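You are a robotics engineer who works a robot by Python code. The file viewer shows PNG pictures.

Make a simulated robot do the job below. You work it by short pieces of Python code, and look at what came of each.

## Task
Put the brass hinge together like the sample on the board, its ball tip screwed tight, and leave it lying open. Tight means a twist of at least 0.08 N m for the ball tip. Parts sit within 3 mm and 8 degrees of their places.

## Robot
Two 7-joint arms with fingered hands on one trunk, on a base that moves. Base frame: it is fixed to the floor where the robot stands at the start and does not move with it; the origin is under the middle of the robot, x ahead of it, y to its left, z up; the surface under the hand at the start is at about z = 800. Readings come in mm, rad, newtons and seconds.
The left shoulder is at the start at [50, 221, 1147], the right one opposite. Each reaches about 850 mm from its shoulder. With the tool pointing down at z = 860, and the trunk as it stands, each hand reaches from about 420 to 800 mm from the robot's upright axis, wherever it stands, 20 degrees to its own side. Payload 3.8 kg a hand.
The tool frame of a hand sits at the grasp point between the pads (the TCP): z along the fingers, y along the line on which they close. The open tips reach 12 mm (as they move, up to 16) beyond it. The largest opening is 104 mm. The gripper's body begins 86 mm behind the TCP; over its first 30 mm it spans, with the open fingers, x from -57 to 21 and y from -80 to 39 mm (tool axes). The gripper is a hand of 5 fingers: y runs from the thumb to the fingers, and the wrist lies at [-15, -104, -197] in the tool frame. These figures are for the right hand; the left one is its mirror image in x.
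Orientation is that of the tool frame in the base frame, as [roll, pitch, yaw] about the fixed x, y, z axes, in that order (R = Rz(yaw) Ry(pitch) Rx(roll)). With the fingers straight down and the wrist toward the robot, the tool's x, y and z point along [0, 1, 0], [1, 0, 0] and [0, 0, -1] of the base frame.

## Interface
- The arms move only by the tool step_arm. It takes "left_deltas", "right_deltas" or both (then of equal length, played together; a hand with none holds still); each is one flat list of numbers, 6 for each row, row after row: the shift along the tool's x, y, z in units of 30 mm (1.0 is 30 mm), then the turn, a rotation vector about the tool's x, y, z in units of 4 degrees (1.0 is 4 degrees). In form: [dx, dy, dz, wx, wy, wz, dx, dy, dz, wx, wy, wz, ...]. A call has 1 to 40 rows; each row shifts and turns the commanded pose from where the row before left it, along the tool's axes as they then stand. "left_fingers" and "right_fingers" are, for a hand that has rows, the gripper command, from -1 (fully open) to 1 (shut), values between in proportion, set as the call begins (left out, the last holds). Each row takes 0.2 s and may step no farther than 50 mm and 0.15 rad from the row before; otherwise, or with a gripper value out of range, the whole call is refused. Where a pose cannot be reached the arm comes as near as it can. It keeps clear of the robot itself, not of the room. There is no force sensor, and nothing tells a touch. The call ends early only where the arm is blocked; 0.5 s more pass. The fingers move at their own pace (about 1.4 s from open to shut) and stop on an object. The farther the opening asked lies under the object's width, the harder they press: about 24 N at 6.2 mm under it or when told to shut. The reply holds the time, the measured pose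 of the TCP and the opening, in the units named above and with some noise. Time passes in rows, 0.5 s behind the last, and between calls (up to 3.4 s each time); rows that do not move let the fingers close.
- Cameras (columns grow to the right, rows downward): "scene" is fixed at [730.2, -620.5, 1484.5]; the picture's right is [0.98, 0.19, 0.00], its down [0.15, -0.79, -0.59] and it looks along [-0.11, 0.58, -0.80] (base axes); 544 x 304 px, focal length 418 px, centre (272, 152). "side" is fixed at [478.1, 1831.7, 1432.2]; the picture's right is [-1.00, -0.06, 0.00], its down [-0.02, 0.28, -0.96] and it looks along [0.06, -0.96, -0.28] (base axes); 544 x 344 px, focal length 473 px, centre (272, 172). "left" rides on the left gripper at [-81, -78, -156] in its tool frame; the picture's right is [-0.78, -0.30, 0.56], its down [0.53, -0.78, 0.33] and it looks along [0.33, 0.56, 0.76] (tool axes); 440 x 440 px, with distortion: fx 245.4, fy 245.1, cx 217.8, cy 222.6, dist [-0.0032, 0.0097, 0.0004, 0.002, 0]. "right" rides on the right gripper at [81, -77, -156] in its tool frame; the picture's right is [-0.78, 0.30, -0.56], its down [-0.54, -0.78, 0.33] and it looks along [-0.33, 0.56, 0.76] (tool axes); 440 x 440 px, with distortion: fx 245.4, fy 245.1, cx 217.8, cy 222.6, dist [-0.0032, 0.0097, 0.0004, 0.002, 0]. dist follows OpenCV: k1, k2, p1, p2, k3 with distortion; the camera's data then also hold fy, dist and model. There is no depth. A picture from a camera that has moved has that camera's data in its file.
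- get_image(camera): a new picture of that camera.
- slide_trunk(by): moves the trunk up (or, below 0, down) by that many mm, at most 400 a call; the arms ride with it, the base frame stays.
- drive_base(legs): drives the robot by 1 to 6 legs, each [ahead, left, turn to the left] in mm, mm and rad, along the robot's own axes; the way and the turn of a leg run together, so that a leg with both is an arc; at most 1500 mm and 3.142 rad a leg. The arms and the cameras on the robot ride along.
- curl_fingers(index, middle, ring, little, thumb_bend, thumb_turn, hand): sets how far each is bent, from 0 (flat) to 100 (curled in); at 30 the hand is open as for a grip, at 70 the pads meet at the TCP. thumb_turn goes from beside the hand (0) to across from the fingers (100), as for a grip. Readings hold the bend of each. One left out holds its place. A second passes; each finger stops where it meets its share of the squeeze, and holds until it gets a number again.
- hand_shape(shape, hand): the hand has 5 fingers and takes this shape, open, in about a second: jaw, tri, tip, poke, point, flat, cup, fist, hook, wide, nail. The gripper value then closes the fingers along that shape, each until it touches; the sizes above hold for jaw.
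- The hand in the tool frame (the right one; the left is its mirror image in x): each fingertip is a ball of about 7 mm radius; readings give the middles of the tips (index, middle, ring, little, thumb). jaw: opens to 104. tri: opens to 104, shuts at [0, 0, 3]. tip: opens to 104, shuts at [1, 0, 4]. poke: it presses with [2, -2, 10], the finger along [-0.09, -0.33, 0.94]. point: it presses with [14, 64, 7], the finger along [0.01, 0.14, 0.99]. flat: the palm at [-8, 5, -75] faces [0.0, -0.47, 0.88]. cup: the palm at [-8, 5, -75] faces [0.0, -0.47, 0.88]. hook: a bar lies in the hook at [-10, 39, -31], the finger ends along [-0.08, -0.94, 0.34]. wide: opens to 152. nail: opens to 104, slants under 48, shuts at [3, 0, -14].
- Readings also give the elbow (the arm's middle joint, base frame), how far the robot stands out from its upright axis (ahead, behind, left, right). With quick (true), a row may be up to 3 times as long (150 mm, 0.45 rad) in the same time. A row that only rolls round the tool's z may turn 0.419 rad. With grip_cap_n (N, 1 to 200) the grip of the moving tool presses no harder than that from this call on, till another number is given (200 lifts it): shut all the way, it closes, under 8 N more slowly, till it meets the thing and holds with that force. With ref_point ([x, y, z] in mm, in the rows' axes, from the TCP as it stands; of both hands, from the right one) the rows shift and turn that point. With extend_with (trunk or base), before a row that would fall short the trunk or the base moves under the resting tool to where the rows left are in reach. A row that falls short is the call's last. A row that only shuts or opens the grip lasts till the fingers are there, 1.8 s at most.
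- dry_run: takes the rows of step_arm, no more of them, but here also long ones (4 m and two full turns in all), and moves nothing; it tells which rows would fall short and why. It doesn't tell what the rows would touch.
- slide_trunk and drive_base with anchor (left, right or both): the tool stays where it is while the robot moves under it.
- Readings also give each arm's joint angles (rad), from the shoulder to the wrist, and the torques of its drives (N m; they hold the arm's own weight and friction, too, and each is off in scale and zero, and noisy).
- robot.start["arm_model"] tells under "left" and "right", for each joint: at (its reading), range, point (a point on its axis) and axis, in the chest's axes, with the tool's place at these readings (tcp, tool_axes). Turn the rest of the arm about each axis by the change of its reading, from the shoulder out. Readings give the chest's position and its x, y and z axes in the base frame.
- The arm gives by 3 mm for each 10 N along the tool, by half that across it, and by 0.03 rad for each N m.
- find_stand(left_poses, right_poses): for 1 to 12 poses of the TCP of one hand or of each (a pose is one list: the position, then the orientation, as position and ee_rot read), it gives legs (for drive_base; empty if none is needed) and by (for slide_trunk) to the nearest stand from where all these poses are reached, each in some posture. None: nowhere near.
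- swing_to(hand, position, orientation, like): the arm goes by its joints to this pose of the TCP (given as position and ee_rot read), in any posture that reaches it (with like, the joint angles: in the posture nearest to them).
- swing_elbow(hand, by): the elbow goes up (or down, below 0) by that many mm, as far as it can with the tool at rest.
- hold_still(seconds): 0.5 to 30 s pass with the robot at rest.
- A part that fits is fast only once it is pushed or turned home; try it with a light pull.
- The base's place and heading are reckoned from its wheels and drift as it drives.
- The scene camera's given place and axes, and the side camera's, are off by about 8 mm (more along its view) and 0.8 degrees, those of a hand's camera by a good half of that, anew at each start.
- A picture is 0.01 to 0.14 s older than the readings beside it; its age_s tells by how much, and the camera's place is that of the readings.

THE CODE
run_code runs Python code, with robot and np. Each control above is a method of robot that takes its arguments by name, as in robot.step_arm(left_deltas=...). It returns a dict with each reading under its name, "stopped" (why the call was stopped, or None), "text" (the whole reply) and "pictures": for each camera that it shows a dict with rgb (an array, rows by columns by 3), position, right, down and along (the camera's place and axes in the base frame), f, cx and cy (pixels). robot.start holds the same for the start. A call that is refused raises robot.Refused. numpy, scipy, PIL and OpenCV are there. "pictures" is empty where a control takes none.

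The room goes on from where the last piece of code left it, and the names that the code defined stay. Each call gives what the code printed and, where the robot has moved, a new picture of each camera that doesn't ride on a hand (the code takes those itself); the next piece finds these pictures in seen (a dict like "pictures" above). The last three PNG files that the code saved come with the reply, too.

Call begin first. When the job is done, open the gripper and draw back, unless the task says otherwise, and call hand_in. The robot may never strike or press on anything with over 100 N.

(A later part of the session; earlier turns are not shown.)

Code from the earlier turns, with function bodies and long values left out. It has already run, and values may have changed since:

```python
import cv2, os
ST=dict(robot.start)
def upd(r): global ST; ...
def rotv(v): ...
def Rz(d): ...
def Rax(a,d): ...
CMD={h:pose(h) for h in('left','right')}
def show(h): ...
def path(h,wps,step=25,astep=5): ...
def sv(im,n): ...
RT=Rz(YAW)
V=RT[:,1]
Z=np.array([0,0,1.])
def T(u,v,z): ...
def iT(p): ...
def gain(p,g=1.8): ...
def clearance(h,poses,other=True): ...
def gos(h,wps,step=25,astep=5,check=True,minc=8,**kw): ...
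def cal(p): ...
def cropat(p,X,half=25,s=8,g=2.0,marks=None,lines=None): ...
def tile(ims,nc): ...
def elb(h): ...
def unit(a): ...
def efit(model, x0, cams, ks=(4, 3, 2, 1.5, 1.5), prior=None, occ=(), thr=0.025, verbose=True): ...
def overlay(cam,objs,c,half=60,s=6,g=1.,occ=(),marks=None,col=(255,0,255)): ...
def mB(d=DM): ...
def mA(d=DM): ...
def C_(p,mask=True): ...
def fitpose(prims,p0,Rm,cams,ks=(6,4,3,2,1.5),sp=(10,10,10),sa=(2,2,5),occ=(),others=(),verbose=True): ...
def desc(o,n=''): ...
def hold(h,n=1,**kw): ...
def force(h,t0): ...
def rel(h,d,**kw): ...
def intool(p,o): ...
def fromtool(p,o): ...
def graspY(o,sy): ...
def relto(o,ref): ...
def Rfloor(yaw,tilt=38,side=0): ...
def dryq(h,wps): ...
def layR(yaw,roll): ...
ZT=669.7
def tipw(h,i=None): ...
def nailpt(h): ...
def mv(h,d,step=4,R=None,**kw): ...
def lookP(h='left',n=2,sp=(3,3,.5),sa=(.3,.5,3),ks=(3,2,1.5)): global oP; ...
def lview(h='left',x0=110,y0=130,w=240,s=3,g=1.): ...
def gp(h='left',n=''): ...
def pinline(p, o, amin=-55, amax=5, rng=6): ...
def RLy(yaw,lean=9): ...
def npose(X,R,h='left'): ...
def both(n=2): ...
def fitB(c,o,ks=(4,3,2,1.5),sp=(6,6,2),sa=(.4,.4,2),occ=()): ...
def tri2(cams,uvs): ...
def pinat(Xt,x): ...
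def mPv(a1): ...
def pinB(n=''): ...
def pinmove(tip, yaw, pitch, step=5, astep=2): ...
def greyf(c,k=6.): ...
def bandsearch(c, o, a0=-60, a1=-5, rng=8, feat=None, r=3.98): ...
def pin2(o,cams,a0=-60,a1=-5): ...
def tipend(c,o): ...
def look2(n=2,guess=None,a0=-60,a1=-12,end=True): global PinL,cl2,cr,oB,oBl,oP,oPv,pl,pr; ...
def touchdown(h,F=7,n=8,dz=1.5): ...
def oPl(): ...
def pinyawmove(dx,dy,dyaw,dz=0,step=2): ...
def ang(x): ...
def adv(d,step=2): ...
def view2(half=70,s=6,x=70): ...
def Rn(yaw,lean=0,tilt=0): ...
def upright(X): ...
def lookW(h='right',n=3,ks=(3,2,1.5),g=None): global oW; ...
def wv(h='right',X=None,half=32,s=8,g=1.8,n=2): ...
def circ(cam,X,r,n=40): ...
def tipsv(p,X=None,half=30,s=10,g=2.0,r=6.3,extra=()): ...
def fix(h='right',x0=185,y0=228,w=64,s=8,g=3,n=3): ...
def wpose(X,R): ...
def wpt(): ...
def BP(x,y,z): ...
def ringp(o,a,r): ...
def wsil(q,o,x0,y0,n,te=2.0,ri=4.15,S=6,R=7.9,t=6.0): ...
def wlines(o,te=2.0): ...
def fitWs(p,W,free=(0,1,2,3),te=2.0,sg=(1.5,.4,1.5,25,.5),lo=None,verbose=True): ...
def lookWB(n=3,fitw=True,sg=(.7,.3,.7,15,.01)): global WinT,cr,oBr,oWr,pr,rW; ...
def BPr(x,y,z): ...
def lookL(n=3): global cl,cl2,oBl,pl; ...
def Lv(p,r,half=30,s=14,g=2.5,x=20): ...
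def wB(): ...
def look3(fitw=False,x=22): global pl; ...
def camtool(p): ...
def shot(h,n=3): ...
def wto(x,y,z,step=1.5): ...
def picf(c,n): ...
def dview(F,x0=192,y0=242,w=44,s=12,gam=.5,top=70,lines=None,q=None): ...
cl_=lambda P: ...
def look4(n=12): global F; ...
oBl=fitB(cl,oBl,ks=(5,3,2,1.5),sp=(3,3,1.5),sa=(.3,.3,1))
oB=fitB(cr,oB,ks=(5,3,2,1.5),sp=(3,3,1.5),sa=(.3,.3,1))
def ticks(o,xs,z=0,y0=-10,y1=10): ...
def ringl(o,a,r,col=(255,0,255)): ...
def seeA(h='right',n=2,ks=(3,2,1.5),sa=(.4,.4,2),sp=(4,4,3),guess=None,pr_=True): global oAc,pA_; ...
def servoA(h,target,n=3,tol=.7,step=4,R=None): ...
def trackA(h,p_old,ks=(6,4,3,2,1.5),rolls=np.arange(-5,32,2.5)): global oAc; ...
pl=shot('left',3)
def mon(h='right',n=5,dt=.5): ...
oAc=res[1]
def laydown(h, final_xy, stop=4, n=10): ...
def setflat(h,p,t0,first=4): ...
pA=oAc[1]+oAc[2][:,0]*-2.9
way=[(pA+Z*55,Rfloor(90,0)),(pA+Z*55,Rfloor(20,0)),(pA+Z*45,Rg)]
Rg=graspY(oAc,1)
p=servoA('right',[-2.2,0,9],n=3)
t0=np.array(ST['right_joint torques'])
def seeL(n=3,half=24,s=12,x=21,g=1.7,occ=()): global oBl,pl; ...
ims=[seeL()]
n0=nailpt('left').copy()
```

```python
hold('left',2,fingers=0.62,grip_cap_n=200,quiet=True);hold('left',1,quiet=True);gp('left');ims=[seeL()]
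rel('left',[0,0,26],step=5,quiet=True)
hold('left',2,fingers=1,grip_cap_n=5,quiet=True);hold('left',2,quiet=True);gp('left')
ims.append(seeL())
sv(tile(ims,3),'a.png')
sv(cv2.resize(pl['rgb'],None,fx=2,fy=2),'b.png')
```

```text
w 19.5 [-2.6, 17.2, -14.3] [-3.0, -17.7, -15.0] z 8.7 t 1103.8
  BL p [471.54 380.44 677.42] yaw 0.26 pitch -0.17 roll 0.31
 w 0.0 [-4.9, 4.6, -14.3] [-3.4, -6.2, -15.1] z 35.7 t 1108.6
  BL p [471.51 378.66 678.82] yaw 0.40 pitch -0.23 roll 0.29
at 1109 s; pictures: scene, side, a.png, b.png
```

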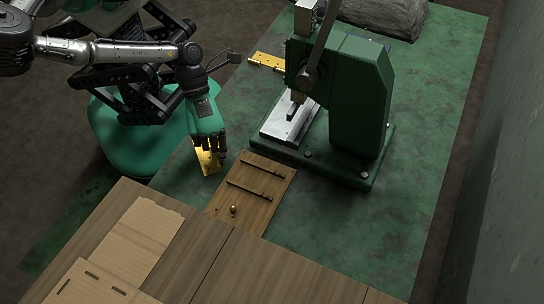

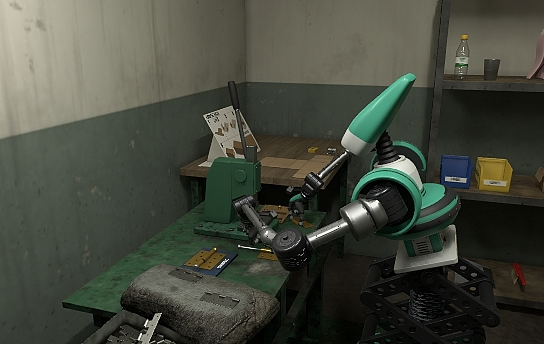

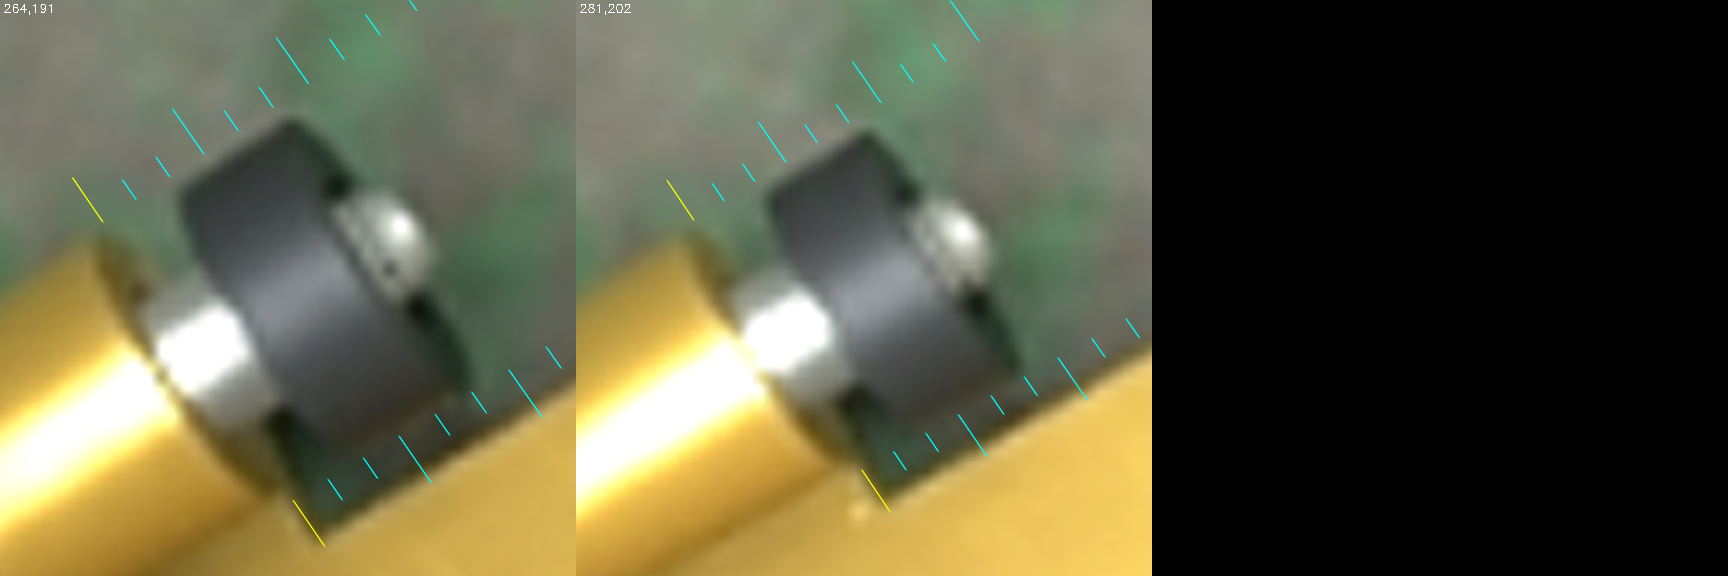

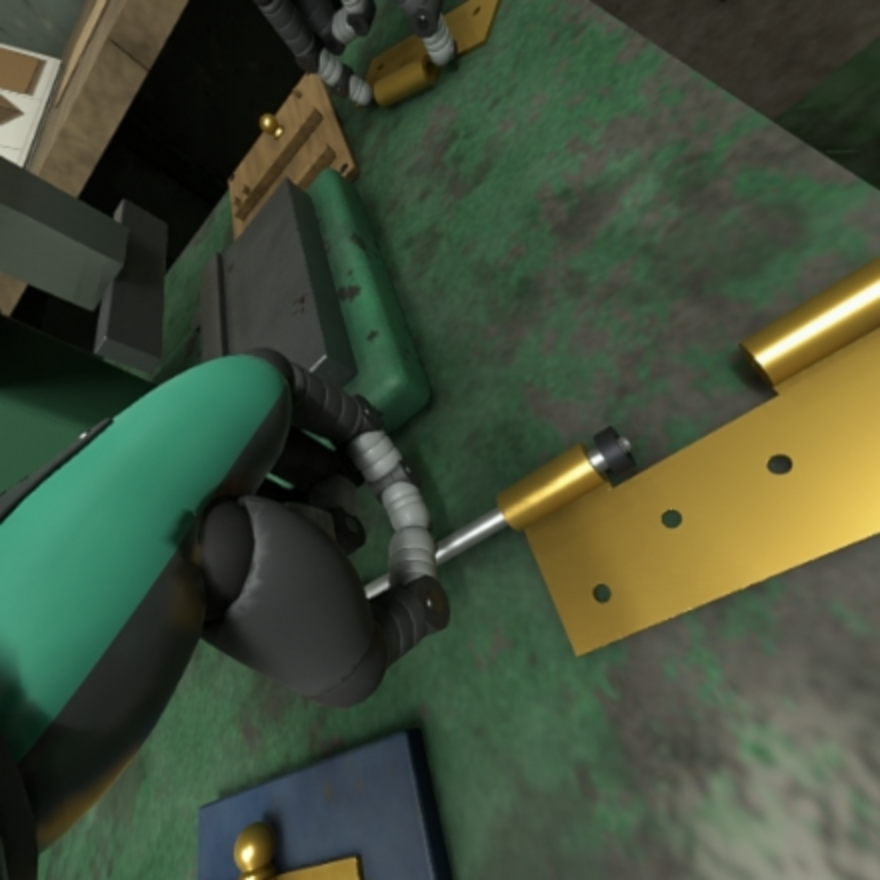

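```python
thL=np.array([-3.3,-6.2,-15.0])
def thB(p=None):
    p=p or pl;return (p['tp']+p['tR']@thL-oBl[1])@oBl[2]
def lto(x,y,z,step=3,k=1.0):
    mv('left',oBl[2]@(np.array([x,y,z])-thB())*k,step=step)
print(thB())
tgt=CMD['left'][0]+oBl[2]@(np.array([2,1,25])-thB());print(dryq('left',[(tgt,CMD['left'][1]),(tgt-Z*24,CMD['left'][1])]))
lto(2,1,25,step=8);ims=[seeL(half=36,s=8)];print(thB().round(1))
lto(3,1,6);ims.append(seeL(half=36,s=8));print(thB().round(1))
lto(4,1,2.5,step=2);ims.append(seeL(half=36,s=8));print(thB().round(1));elb('left')
sv(tile(ims,3),'a.png')
```

```text
[87.985  5.56  29.525]
ok
  BL p [471.61 378.84 676.07] yaw 0.36 pitch -0.24 roll 0.28
[ 1.6  1.2 23.9]
  BL p [472.11 381.11 677.03] yaw 0.37 pitch -0.21 roll 0.32
[3.  0.8 7.3]
  BL p [471.91 380.44 677.48] yaw 0.34 pitch -0.18 roll 0.35
[4.8 1.1 3. ]
left shoulder [ 82. 591. 983.] elbow [287. 746. 842.] wrist [476. 478. 864.] arm clearance (-0.2, 'bag')
at 1116 s; pictures: scene, side, a.png
```

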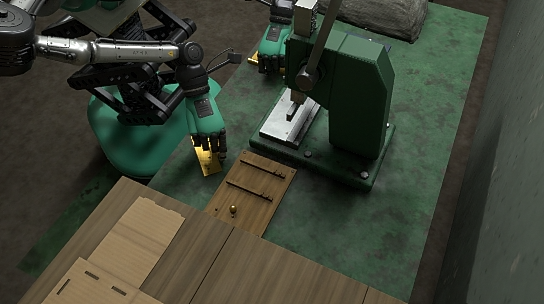

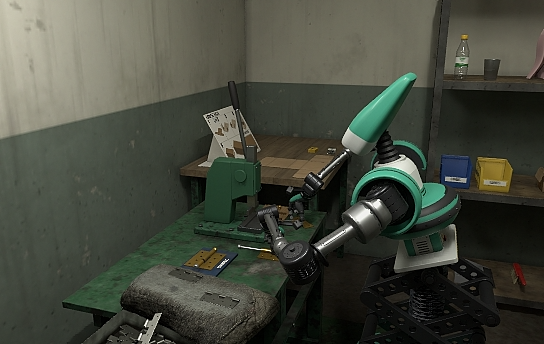

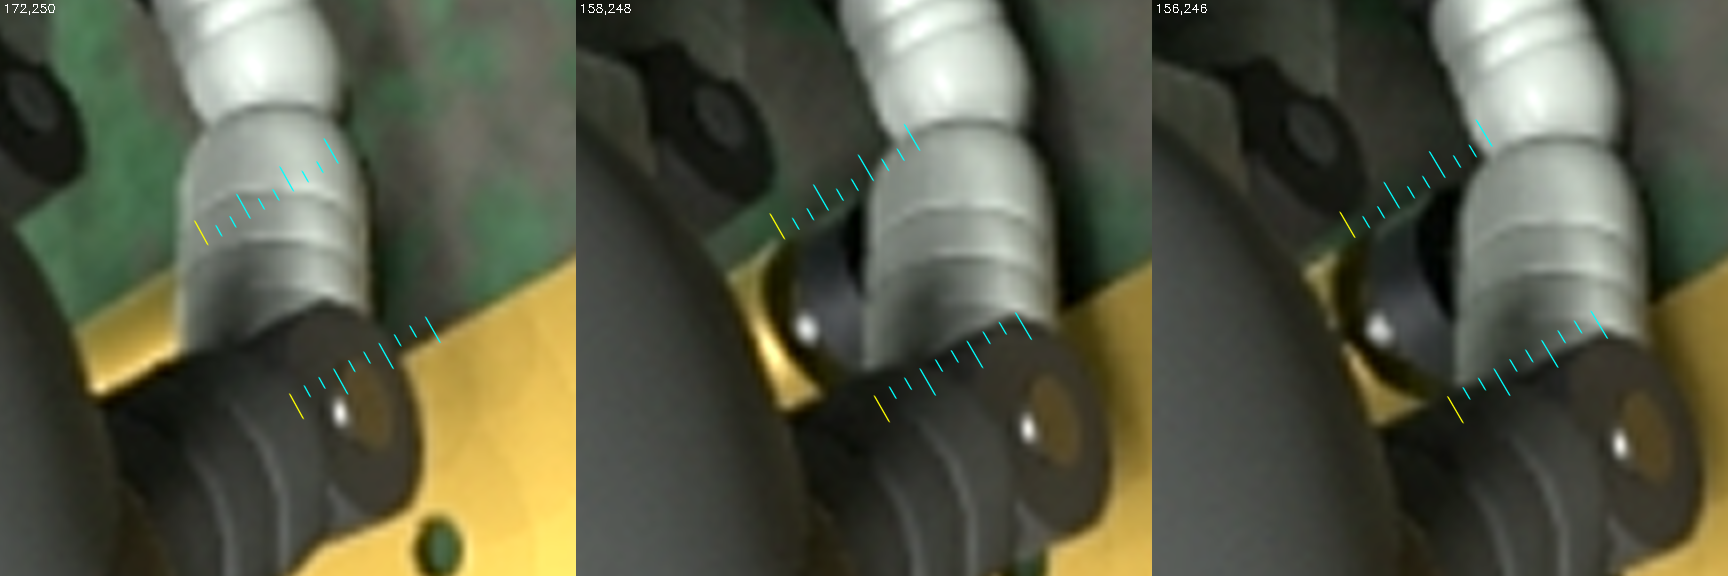

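```python
lto(11,1,2.5,step=1.5);ims=[seeL(half=36,s=8)];print(thB().round(1))
lto(15,1,2.5,step=1.2);ims.append(seeL(half=36,s=8));print(thB().round(1))
lto(7,1,3,step=2);lto(5,1,30,step=5)
rel('left',[60,0,5],step=12,quiet=True)
ims.append(seeL())
sv(tile(ims,3),'a.png')
```

```text
BL p [472.96 379.83 677.62] yaw 0.34 pitch -0.18 roll 0.38
[9.6 1.4 2.2]
  BL p [474.12 379.15 677.1 ] yaw 0.78 pitch -0.20 roll 0.37
[13.5  1.3  3.3]
  BL p [472.55 379.8  675.96] yaw 0.70 pitch -0.25 roll 0.33
at 1125 s; pictures: scene, side, a.png
```

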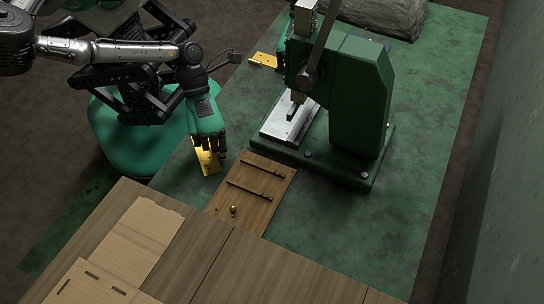

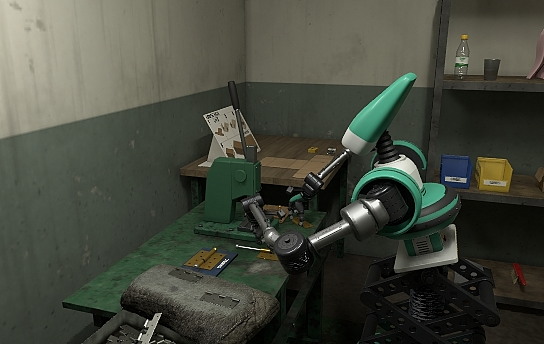

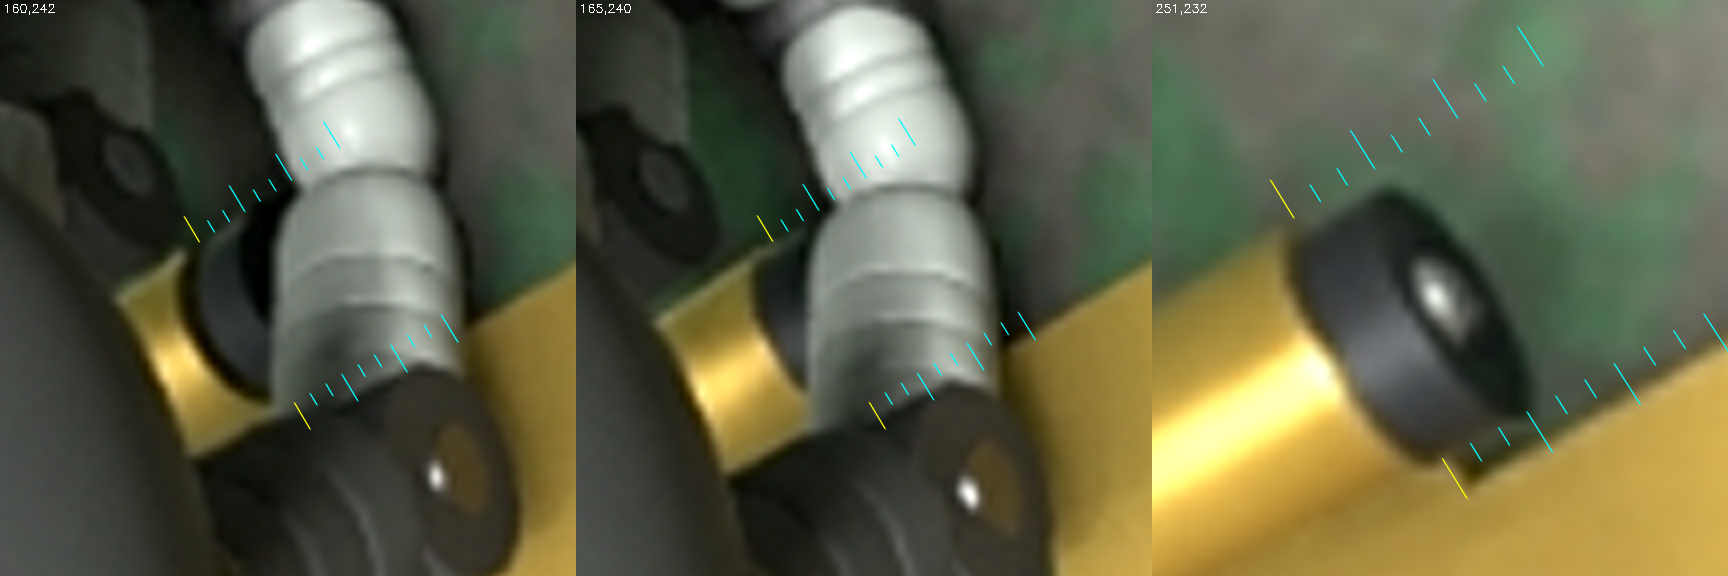

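```python
way=[(T(590,420,770),RLy(-70,5)),(T(600,520,830),RLy(-45,0))]
print(dryq('left',way),clearance('left',path('left',way)))
gos('left',way,step=15,astep=4,quiet=True);elb('left')
p=seeA();e=oAc[1]+oAc[2]@np.array([-2.2,.6,4.0])-p['tp'];mv('right',e,step=2);p=seeA();print(force('right',t0).round(1))
for i in range(2):
    if force('right',t0)[2]>2.5 or ((p['tp']-oAc[1])@oAc[2])[2]<4.3: break
    mv('right',-Z*1.2,step=2);p=seeA();print(force('right',t0).round(1))
hold('right',1,fingers=1,grip_cap_n=6,quiet=True);hold('right',4,quiet=True);p=seeA()
hold('right',4,fingers=1,grip_cap_n=12,quiet=True);p=seeA();gA=intool(p,oAc)
sv(overlay(C_(p,False),[oAc],oAc[1],80,6,1.6),'a.png')
```

```text
ok (np.float64(55.1), 'anvil', 'sphere', 8, 'row', 0)
left shoulder [ 82. 591. 983.] elbow [288. 789. 919.] wrist [ 539.  606. 1030.] arm clearance (75.9, 'bag')
  A p [489.56  75.06 677.54] yaw -42.11 pitch 0.51 roll 0.25
  tcp in A [-1.8 -0.2  8.6] tips [[36.4, -1.2, 4.3], [-41.4, -0.8, 6.0]] w 63.9
  A p [489.4   76.47 677.66] yaw -42.07 pitch 0.50 roll 0.27
  tcp in A [-2.3  0.7  3.9] tips [[35.9, -0.3, -0.4], [-41.9, 0.2, 1.3]] w 63.9
[ 0.3 -0.1 -0.5]
  A p [488.31  77.18 677.39] yaw -41.47 pitch 0.53 roll 0.26
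  tcp in A [-1.   0.9  4. ] tips [[23.7, 0.7, -0.3], [-31.4, 1.1, 1.6]] w 38.8
  A p [488.32  77.34 677.93] yaw -40.99 pitch 0.52 roll 0.23
  tcp in A [-0.9  0.8  3.5] tips [[23.8, 0.5, -0.9], [-29.8, 1.0, 1.1]] w 36.6
at 1135 s; pictures: scene, side, a.png
```

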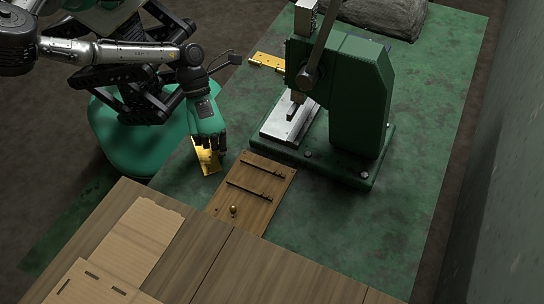

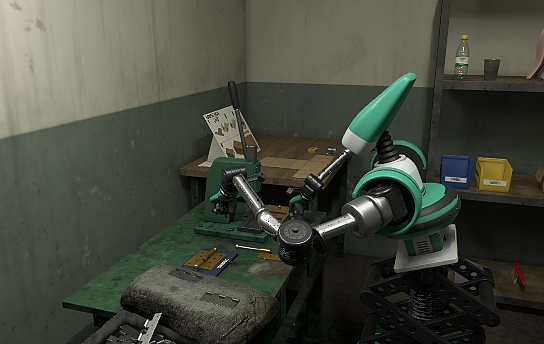

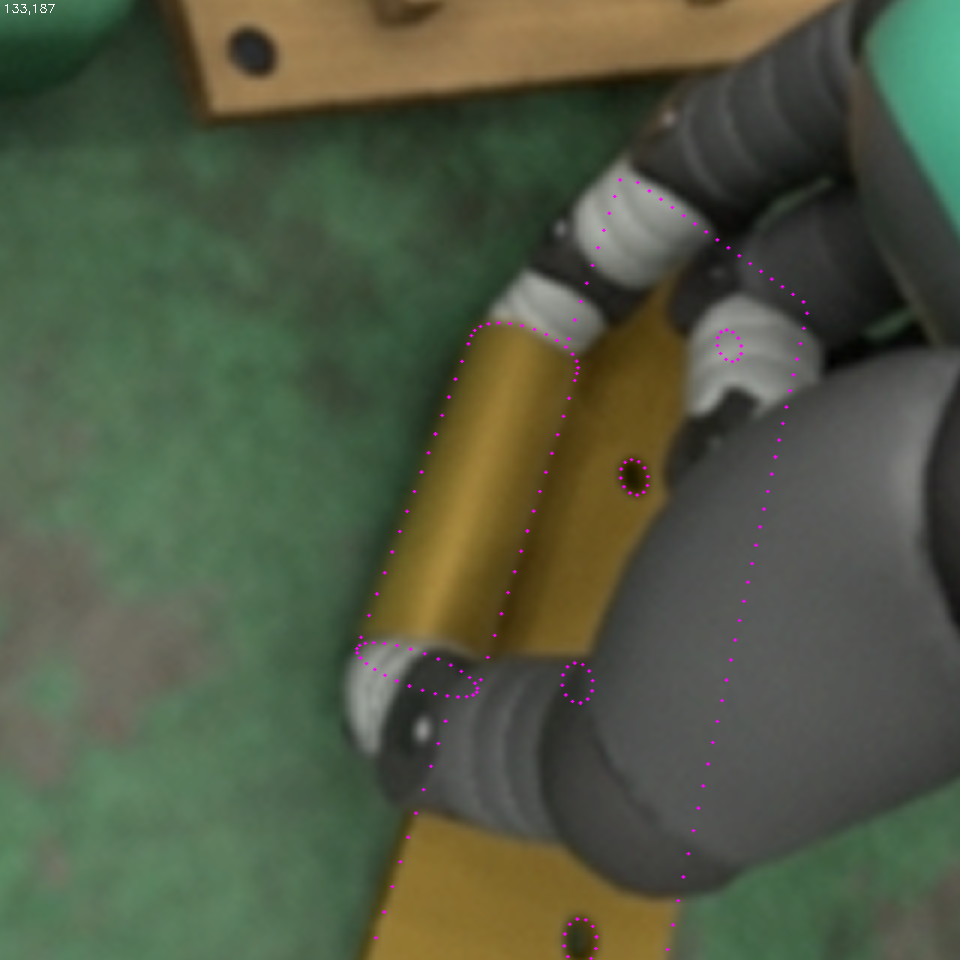

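```python
for dz in (12,14,20):
    mv('right',Z*dz-oAc[2][:,1]*[1,1,0]*dz*.2,step=2.5);p=trackA('right',p);print('  ',ST['right_fingertips'][0],ST['right_fingertips'][4])
    if ST['right_width']<31: break
if ST['right_width']>31:
    way=[(T(470,130,732),Rfloor(-10,0)),(T(468,240,730),Rfloor(3,0)),(T(470,325,728),Rfloor(4,0))]
    print(dryq('right',way),clearance('right',path('right',way)))
    gos('right',way,step=9,astep=2.5,check=False,quiet=True);elb('right')
    p=trackA('right',p,rolls=np.arange(0,22,2.5));t0=np.array(ST['right_joint torques'])
    oB=fitB(C_(p,True),oB,ks=(6,4,3,2,1.5),sp=(4,4,2),occ=[oAc]);desc(oB,'B')
sv(tile([cv2.resize(gain(p,1.4)['rgb'],None,fx=2,fy=2),overlay(C_(p,False),[oAc,oB],oAc[1]+V*25-Z*20,110,4,1.4)],2),'a.png')
```

```text
A p [488.7   74.8  691.22] yaw -41.09 pitch -0.07 roll 13.17
  tcp in A [-1.2  1.3  3.3] w 36.1
   [0.2, 23.8, 4.1] [0.5, -28.1, 2.9]
  A p [485.97  73.59 703.64] yaw -40.96 pitch -0.45 roll 27.06
  tcp in A [-1.   1.7  2.8] w 35.9
   [0.2, 23.8, 4.1] [0.5, -28.1, 2.9]
  A p [484.66  71.2  724.25] yaw -40.91 pitch -1.40 roll 45.26
  tcp in A [-0.9  2.3  1.9] w 35.9
   [0.2, 23.8, 4.1] [0.5, -28.1, 2.9]
ok (np.float64(69.0), 'anvil', 'sphere', 7, 'row', 15)
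right shoulder [ 81. 149. 983.] elbow [ 325.    5. 1059.] wrist [368. 302. 924.] arm clearance (175.7, 'phead')
  A p [469.38 326.74 724.3 ] yaw 4.82 pitch -3.83 roll 57.95
  tcp in A [-1.4  2.6  1.3] w 35.6
B p [471.96 380.95 676.96] yaw 0.98 pitch 0.14 roll 0.83
at 1150 s; pictures: scene, side, a.png
```

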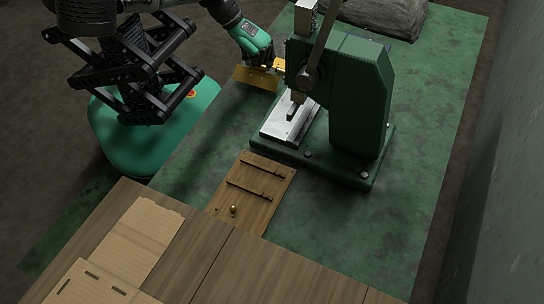

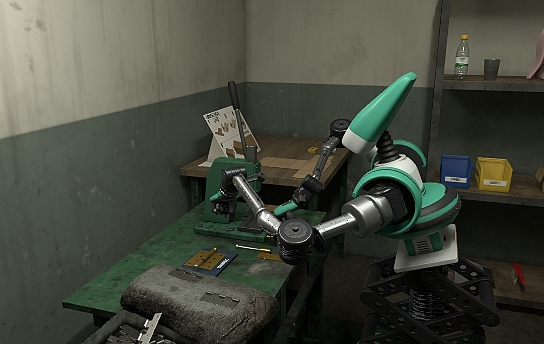

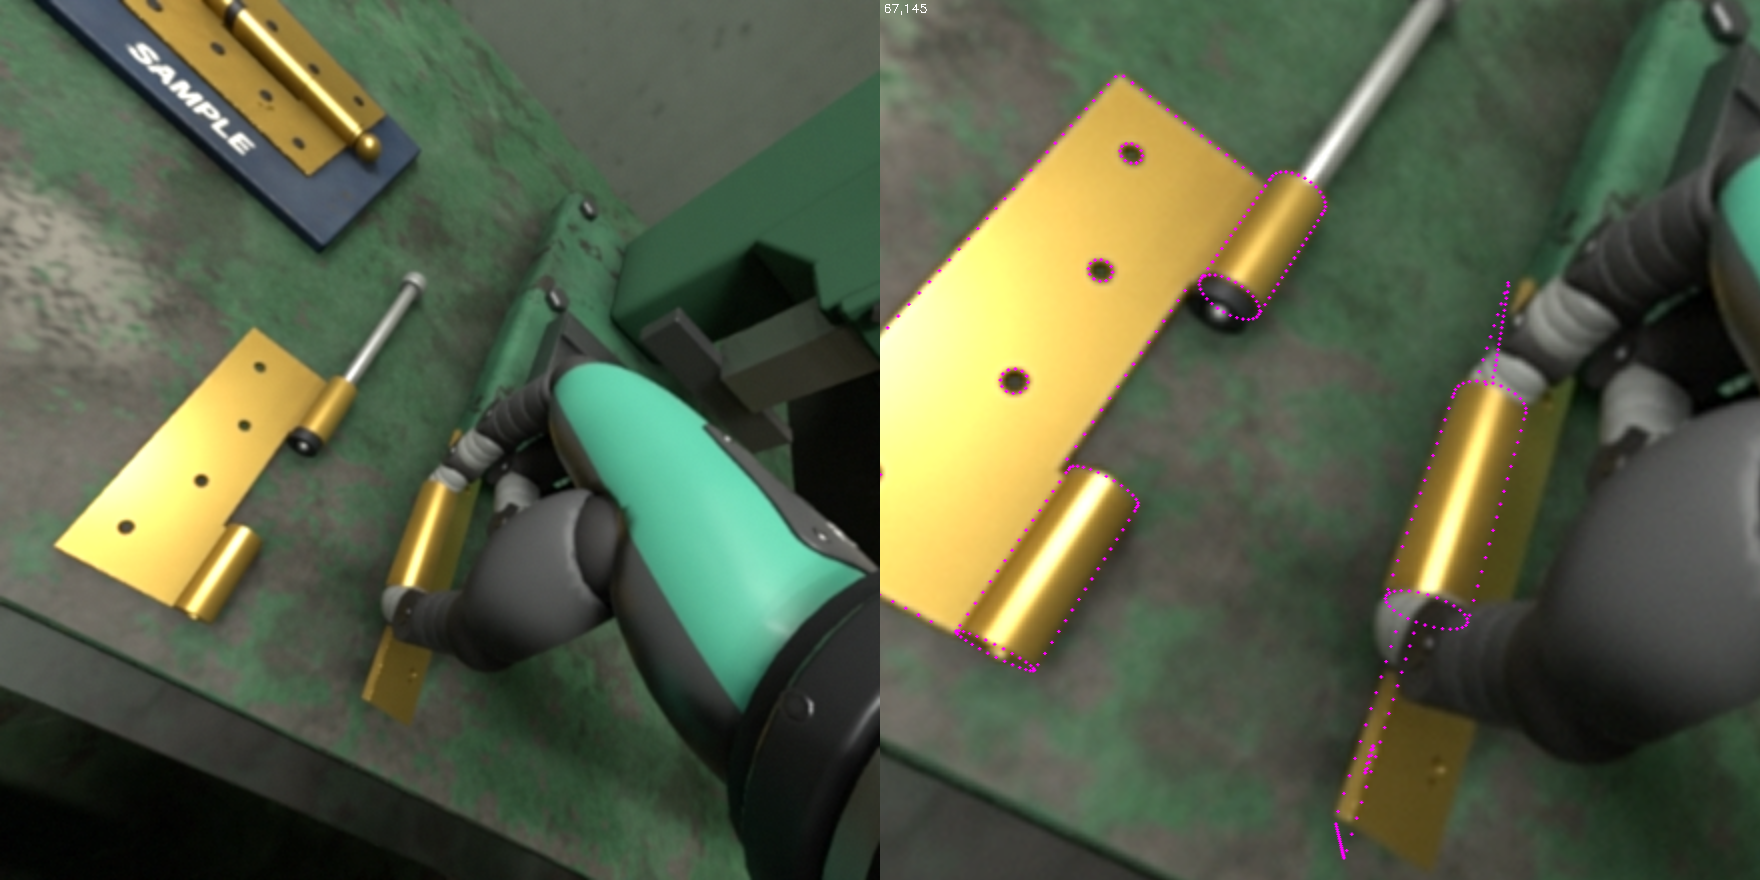

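```python
c=C_(p,True);o0=fromtool(p,gA);ims=[];res=[]
for r in (22,28,34):
    o=fitpose(mA(),o0[1],o0[2]@Rax([1,0,0],r),[c],ks=(8,6,4,3,2,1.5),sp=(1.5,1.5,1.5),sa=(4,3,3),verbose=True);desc(o);res.append(o)
    ims.append(overlay(C_(p,False),[o],o[1]-o[2][:,0]*15,100,3,1.5))
sv(tile(ims,3),'a.png')
```

```text
fit n 83 med 0.21 inl 0.8 x [ 1.238  0.673  0.181 -5.784 -0.738 -0.289] sd [0.328 0.264 0.58  0.595 0.437 0.274]
 p [470.33 326.87 723.94] yaw 4.77 pitch 0.39 roll 16.75
fit n 103 med 0.2 inl 0.87 x [1.093 0.629 0.033 6.394 0.888 0.431] sd [0.337 0.267 0.576 0.273 0.39  0.298]
 p [470.19 326.82 723.79] yaw 5.47 pitch -0.15 roll 35.02
fit n 102 med 0.18 inl 0.86 x [1.195 0.658 0.115 0.54  0.46  0.249] sd [0.333 0.266 0.575 0.263 0.4   0.297]
 p [470.29 326.85 723.87] yaw 5.29 pitch -0.26 roll 35.15
at 1150 s; pictures: a.png
```

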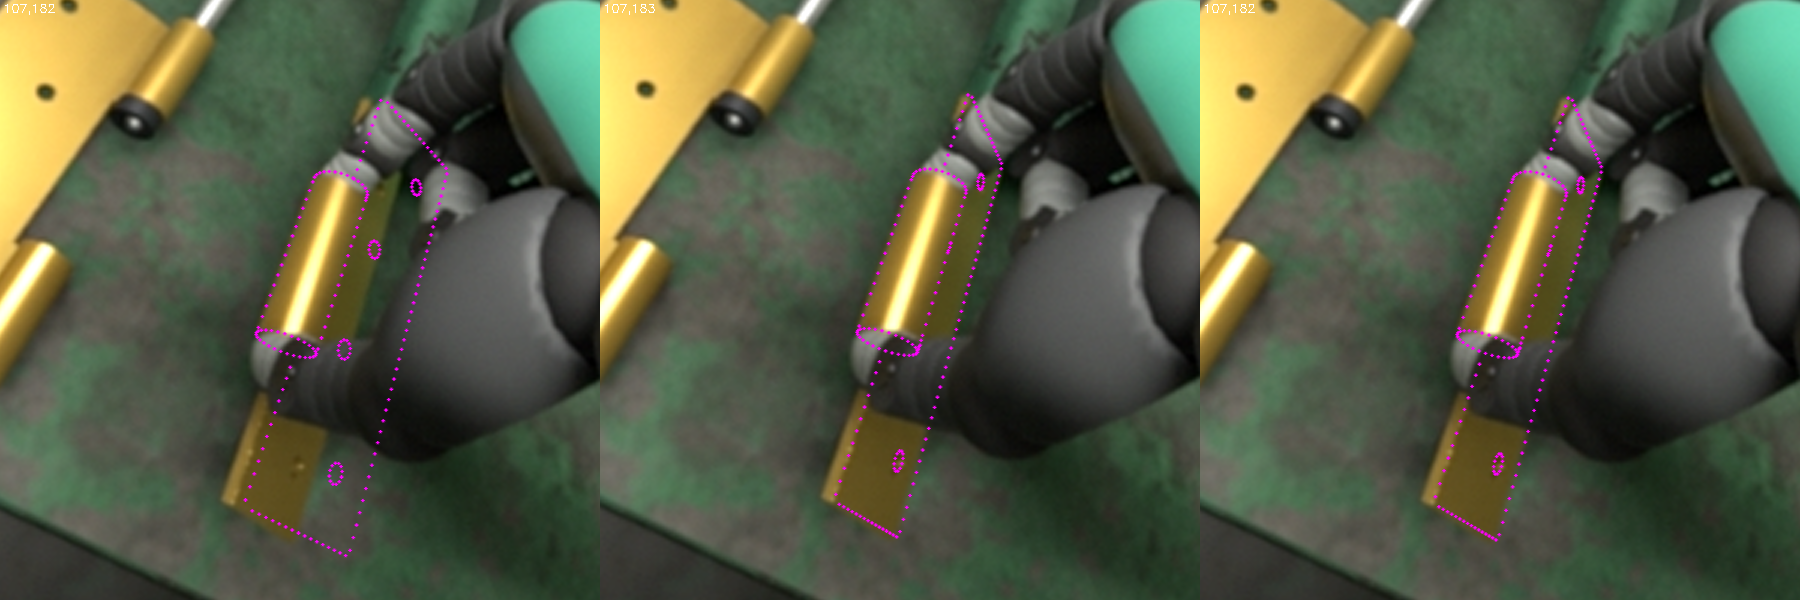

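```python
oAc=res[2];fin=iT(BP(-2,-26,0));print(fin)
laydown('right',fin[:2],stop=5)
p=shot('right',2);o0=fromtool(p,gA);oAc=fitpose(mA(),o0[1],o0[2]@Rax([1,0,0],5),[C_(p,True)],ks=(8,6,4,3,2,1.5),sp=(1.5,1.5,1.5),sa=(4,3,3),verbose=False);desc(oAc);print(force('right',t0).round(1))
p=setflat('right',p,t0,first=max(1.,oAc[1][2]-ZT-9.5))
hold('right',2,fingers=1,grip_cap_n=4,quiet=True)
hold('right',2,fingers=-0.12,quiet=True);hold('right',2,quiet=True);print(ST['right_width'])
rel('right',[0,-2,40],step=5,quiet=True,grip_cap_n=200)
p=seeA();oB=fitB(C_(p,True),oB,ks=(6,4,3,2,1.5),sp=(4,4,2),occ=[oAc]);desc(oB,'B')
r=relto(oAc,oB);print('A in B',r[1].round(1),np.degrees(np.arctan2(r[2][1,0],r[2][0,0])).round(2))
sv(overlay(C_(p,False),[oAc,oB],oAc[1]+V*15,110,4,1.4),'a.png')
```

```text
[470.405 354.925 676.578]
 p [468.82 350.42 687.16] yaw 3.59 pitch 0.00 roll 9.95
[ 2.2  0.3 -2. ]
  A p [468.45 349.27 679.59] yaw 5.12 pitch -1.22 roll 2.35
  tcp in A [-1.8  1.3  3.4] w 35.5
  F -2.3 axis z 9.9
  A p [468.58 347.63 679.86] yaw 4.27 pitch -1.45 roll 1.50
  tcp in A [-2.2  0.8  3.3] w 35.8
  F -2.1 axis z 10.2
  A p [469.48 347.56 678.36] yaw 4.10 pitch -1.92 roll 1.50
  tcp in A [-2.1  0.7  3.2] w 35.8
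  F -2.2 axis z 8.7
  A p [469.55 347.58 678.24] yaw 3.99 pitch -1.98 roll 1.37
  tcp in A [-2.2  0.7  3.3] w 35.8
  F -1.8 axis z 8.5
59.3
  A p [468.76 346.83 678.97] yaw 3.97 pitch -1.98 roll 1.29
  tcp in A [-2.  -1.7 39.8] tips [[33.7, -0.7, 36.4], [-38.4, -2.4, 35.5]] w 59.4
B p [472.34 380.04 676.32] yaw 1.04 pitch 0.02 roll 0.84
A in B [ -4.2 -33.1   3.1] 2.91
at 1167 s; pictures: scene, side, a.png
```

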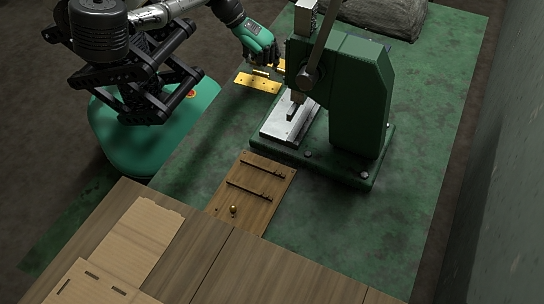

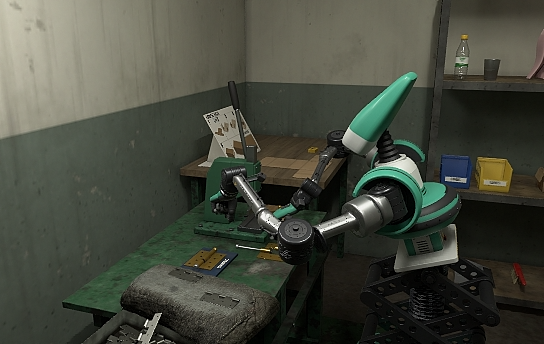

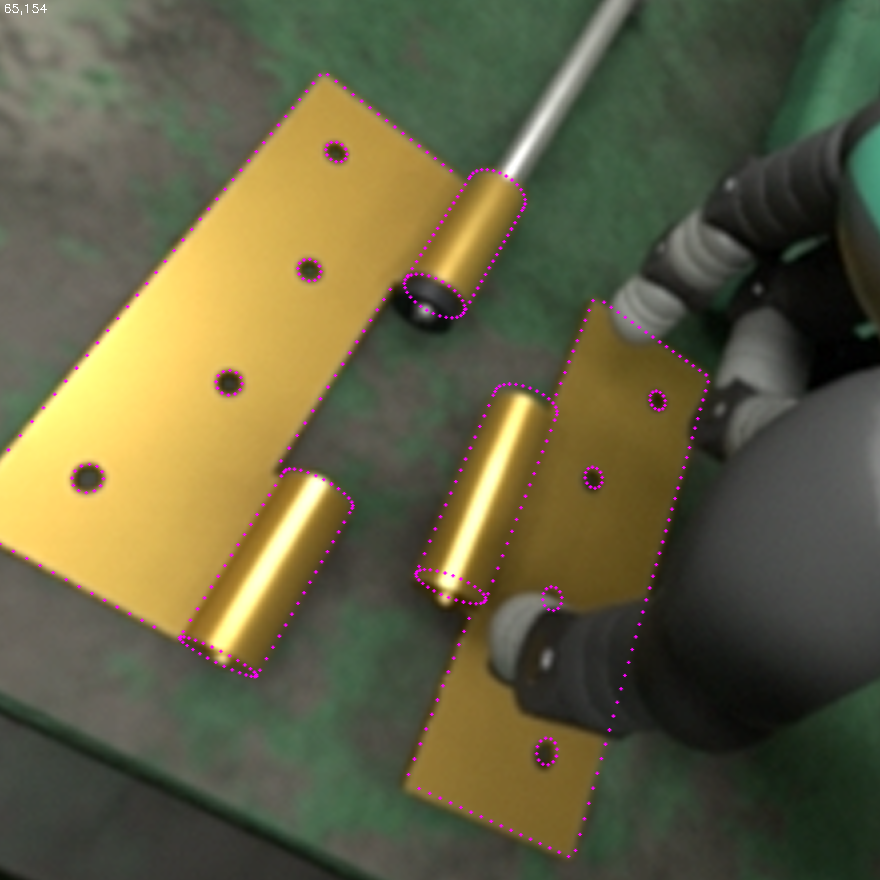

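```python
gos('right',[(T(470,290,745),Rfloor(15,0)),(T(470,215,745),Rfloor(45,0))],step=15,astep=4,quiet=True);elb('right')
hold('left',1,fingers=0.3,grip_cap_n=200,quiet=True)
upd(robot.hand_shape(shape='tri',hand='left'))
for f in (0.68,0.4):
    hold('left',1,fingers=f,quiet=True);hold('left',2,quiet=True);print(f,ST['left_width'],ST['left_fingertips'])
RA=RLy(-86,0)
pA=oAc[1]+oAc[2][:,0]*-3;pA[2]=ZT+8
way=[(T(540,430,790),RLy(-70,0)),(pA+Z*50,RA)]
print(dryq('left',way+[(pA+Z*6,RA),(pA+Z*6+V*33,RA)]),clearance('left',path('left',way+[(pA+Z*6,RA)])))
```

```text
right shoulder [ 80. 150. 981.] elbow [ 195. -118. 1018.] wrist [407. 122. 943.] arm clearance (138.5, 'phead')
0.68 15.5 [[-7.8, 14.3, 3.6], [9.1, 15.0, 4.4], [25.5, -6.2, -54.6], [36.6, -7.7, -62.2], [-0.1, -15.6, 2.7]]
0.4 29.2 [[-7.4, 21.9, 3.9], [8.8, 23.7, 3.7], [25.5, -6.2, -54.6], [36.6, -7.7, -62.2], [0.3, -24.3, 2.7]]
ok (np.float64(38.9), 'pbase', 'sphere', 7, 'row', 12)
at 1177 s; pictures: scene, side
```

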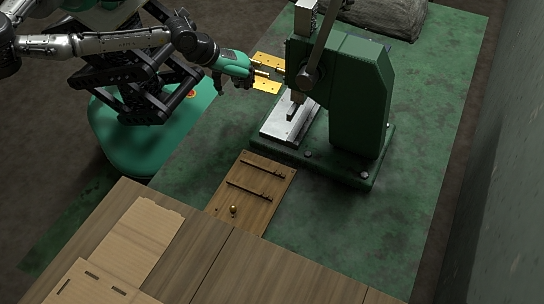

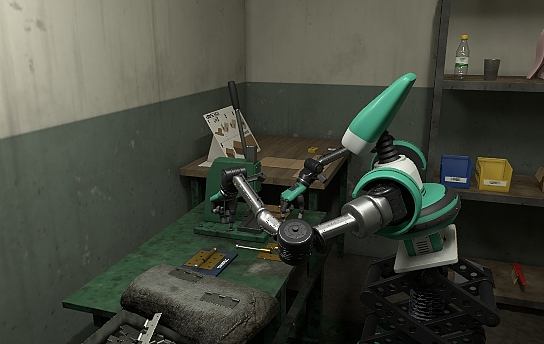

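```python
gos('left',way,step=15,astep=4,quiet=True);elb('left')
AinB=np.array([-4.2,-33.1,2.9])   # x,y,yaw
WinB=np.array([23.75,0.])
def mkAB(oB_,a,w=None):
    R=oB_[2]@Rz(a[2]) if abs(a[2])>0 else oB_[2]
    w=WinB if w is None else w
    return [(mB(),oB_[1],oB_[2]),(mA(),oB_[1]+oB_[2]@np.array([a[0],a[1],0]),R),([('cyl',-3,3,7.9)],oB_[1]+oB_[2]@np.array([w[0],w[1],0]),oB_[2])]
def fitAB(c,oB_,a,ks=(5,3,2,1.5),sa=(4,4,3),verbose=False):
    sg=np.array([4,4,2,.4,.4,2]+list(sa)+[.3,.6])
    def f(y,_): return mkAB((None,oB_[1]+RT@y[:3],rotv(RT@np.radians(y[3:6]))@oB_[2]),a+y[6:9],WinB+y[9:11])
    y=efit(f,np.zeros(11),[c],ks=ks,prior=lambda y:y/sg,verbose=verbose)
    return f(y,0),a+y[6:9],WinB+y[9:11]
def corners(a):
    R=Rz(a[2] or 1e-9)[:2,:2];o=a[:2]
    return o+R@[20.6,7.95],o+R@[-26.45,7.95]
def seeAB(n=2,ks=(5,3,2,1.5),guess=None,sa=(4,4,3)):
    global pl,oBl,AinB,OL
    pl=shot('left',n);c=C_(pl,True)
    OL,AinB,w=fitAB(c,oBl,AinB if guess is None else guess,ks=ks,sa=sa);oBl=OL[0]
    k1,k2=corners(AinB);T_=pl['tp']+pl['tips']@pl['tR'].T;oa=OL[1]
    desc(oBl,'  B');print('  A in B',AinB.round(2),'washer',w.round(2),'| lead corners: washer end',k1.round(2),'B2 end',k2.round(2))
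    print('  tcp in A',((pl['tp']-oa[1])@oa[2]).round(1),'tips',((T_[[0,1,4]]-oa[1])@oa[2]).round(1).tolist(),'w',ST['left_width'])
    return pl
def viewAB(half=85,s=6,g=1.3): return overlay(C_(pl,False),OL,oBl[1]+oBl[2]@np.array([0,AinB[1]/2,0]),half,s,g)
seeAB(ks=(8,5,3,2,1.5));pr=shot('right',2)
sv(viewAB(120,4),'a.png');sv(cropat(pr,oB[1],70,6,1.5),'b.png')
```

```text
left shoulder [ 81. 592. 983.] elbow [309. 730. 861.] wrist [474. 453. 928.] arm clearance (16.0, 'bag')
  B p [473.53 379.7  676.16] yaw 0.67 pitch -0.11 roll 0.20
  A in B [ -5.27 -34.04   4.08] washer [23.81  0.25] | lead corners: washer end [ 14.71 -24.65] B2 end [-32.22 -27.99]
  tcp in A [-2.6  2.9 53.4] tips [[-10.3, -18.9, 49.4], [5.8, -20.9, 49.6], [-1.9, 27.2, 50.8]] w 29.2
at 1182 s; pictures: scene, side, a.png, b.png
```

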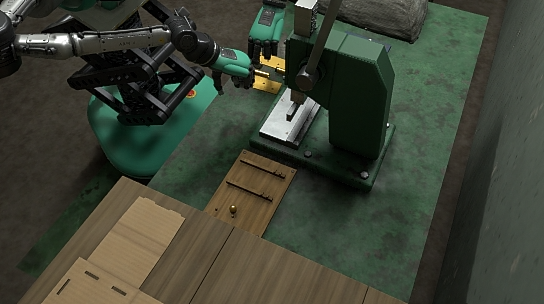

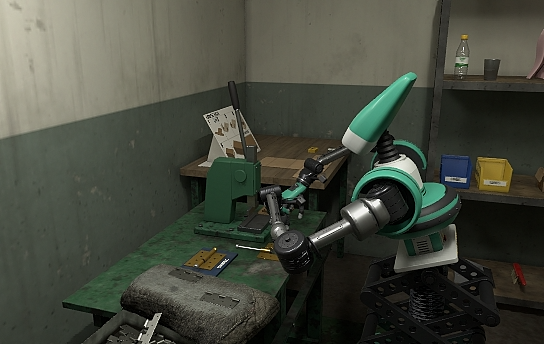

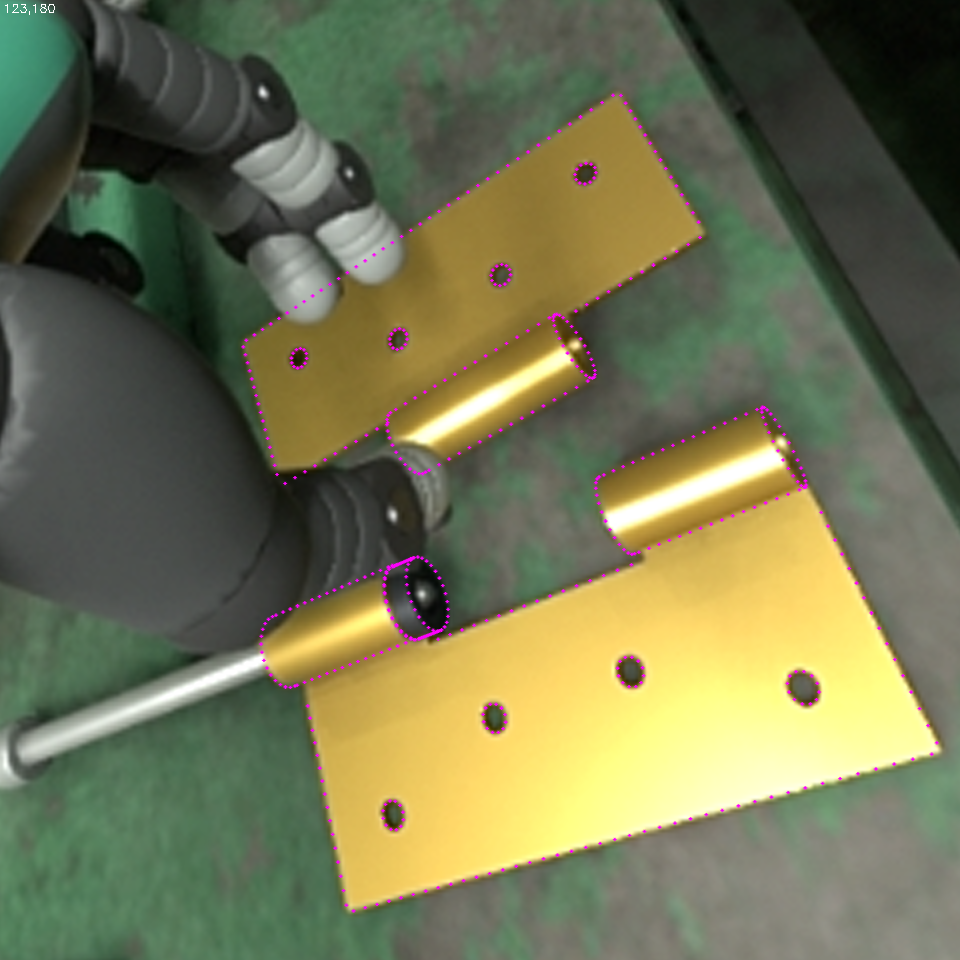

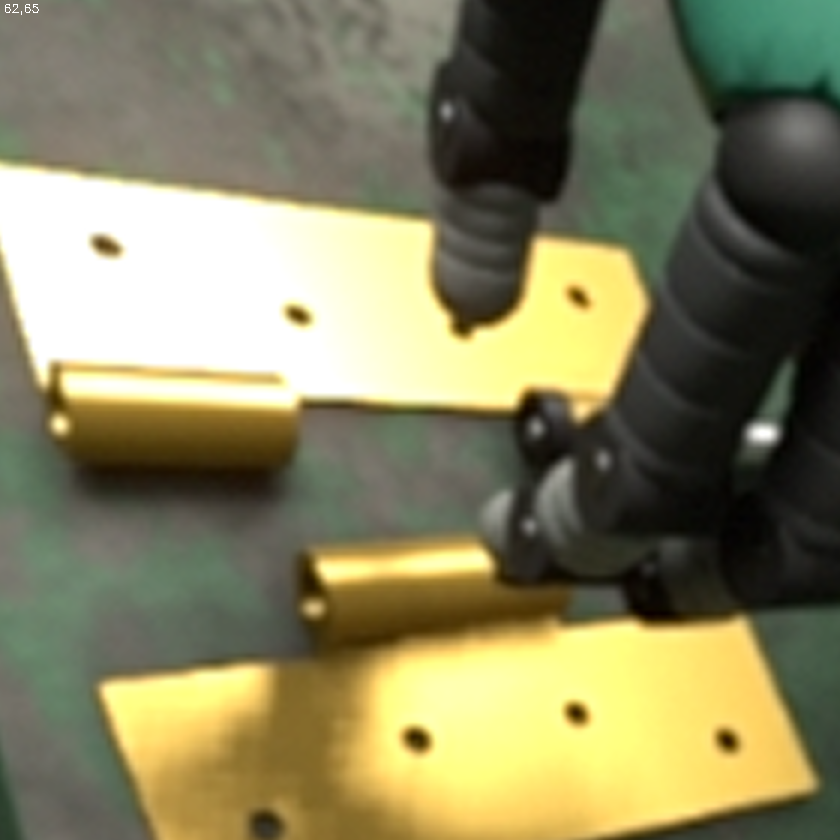

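```python
upd(robot.swing_elbow(hand='left',by=70));elb('left');show('left')
def toA(t,step=4,k=1):
    oa=OL[1];mv('left',(oa[1]+oa[2]@np.array(t,float)-pl['tp'])*k,step=step)
seeAB();toA([-3.5,0,20],step=6);seeAB();toA([-3.5,0,9.5]);seeAB();t0=np.array(ST['left_joint torques']);elb('left')
sv(viewAB(),'a.png')
```

```text
left shoulder [ 81. 592. 984.] elbow [324. 746. 924.] wrist [473. 453. 928.] arm clearance (79.2, 'bag')
left pos [538.4 214.9 729.8] err [-1.206  0.64   2.1  ] aerr [ 0.483 -0.094 -0.058] w 29.2 q [ 1.672  0.653 -1.442  1.854  1.593 -0.997 -0.379] t 1182.9
  B p [474.42 381.14 676.64] yaw 0.76 pitch -0.00 roll 0.12
  A in B [ -5.34 -34.07   4.17] washer [23.8  0.3] | lead corners: washer end [ 14.63 -24.64] B2 end [-32.3  -28.06]
  tcp in A [-3.1  2.6 54.1] tips [[-10.8, -19.1, 50.1], [5.3, -21.2, 50.3], [-2.3, 26.9, 51.6]] w 29.2
  B p [472.73 380.51 678.53] yaw 0.63 pitch -0.08 roll 0.04
  A in B [ -5.34 -33.88   4.29] washer [23.75  0.  ] | lead corners: washer end [ 14.61 -24.41] B2 end [-32.31 -27.93]
  tcp in A [-3.4  0.5 19.1] tips [[-11.2, -21.2, 15.1], [4.9, -23.3, 15.3], [-2.7, 24.8, 16.5]] w 29.2
  B p [473.98 379.88 677.09] yaw 0.68 pitch -0.21 roll 0.13
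  A in B [ -5.44 -33.69   4.38] washer [23.75  0.  ] | lead corners: washer end [ 14.5  -24.19] B2 end [-32.42 -27.78]
  tcp in A [-3.6 -0.3 10.7] tips [[-11.5, -22.0, 6.6], [4.7, -24.1, 6.8], [-2.8, 24.0, 8.2]] w 29.2
left shoulder [ 81. 592. 984.] elbow [322. 741. 907.] wrist [473. 450. 885.] arm clearance (56.2, 'bag')
at 1187 s; pictures: scene, side, a.png
```

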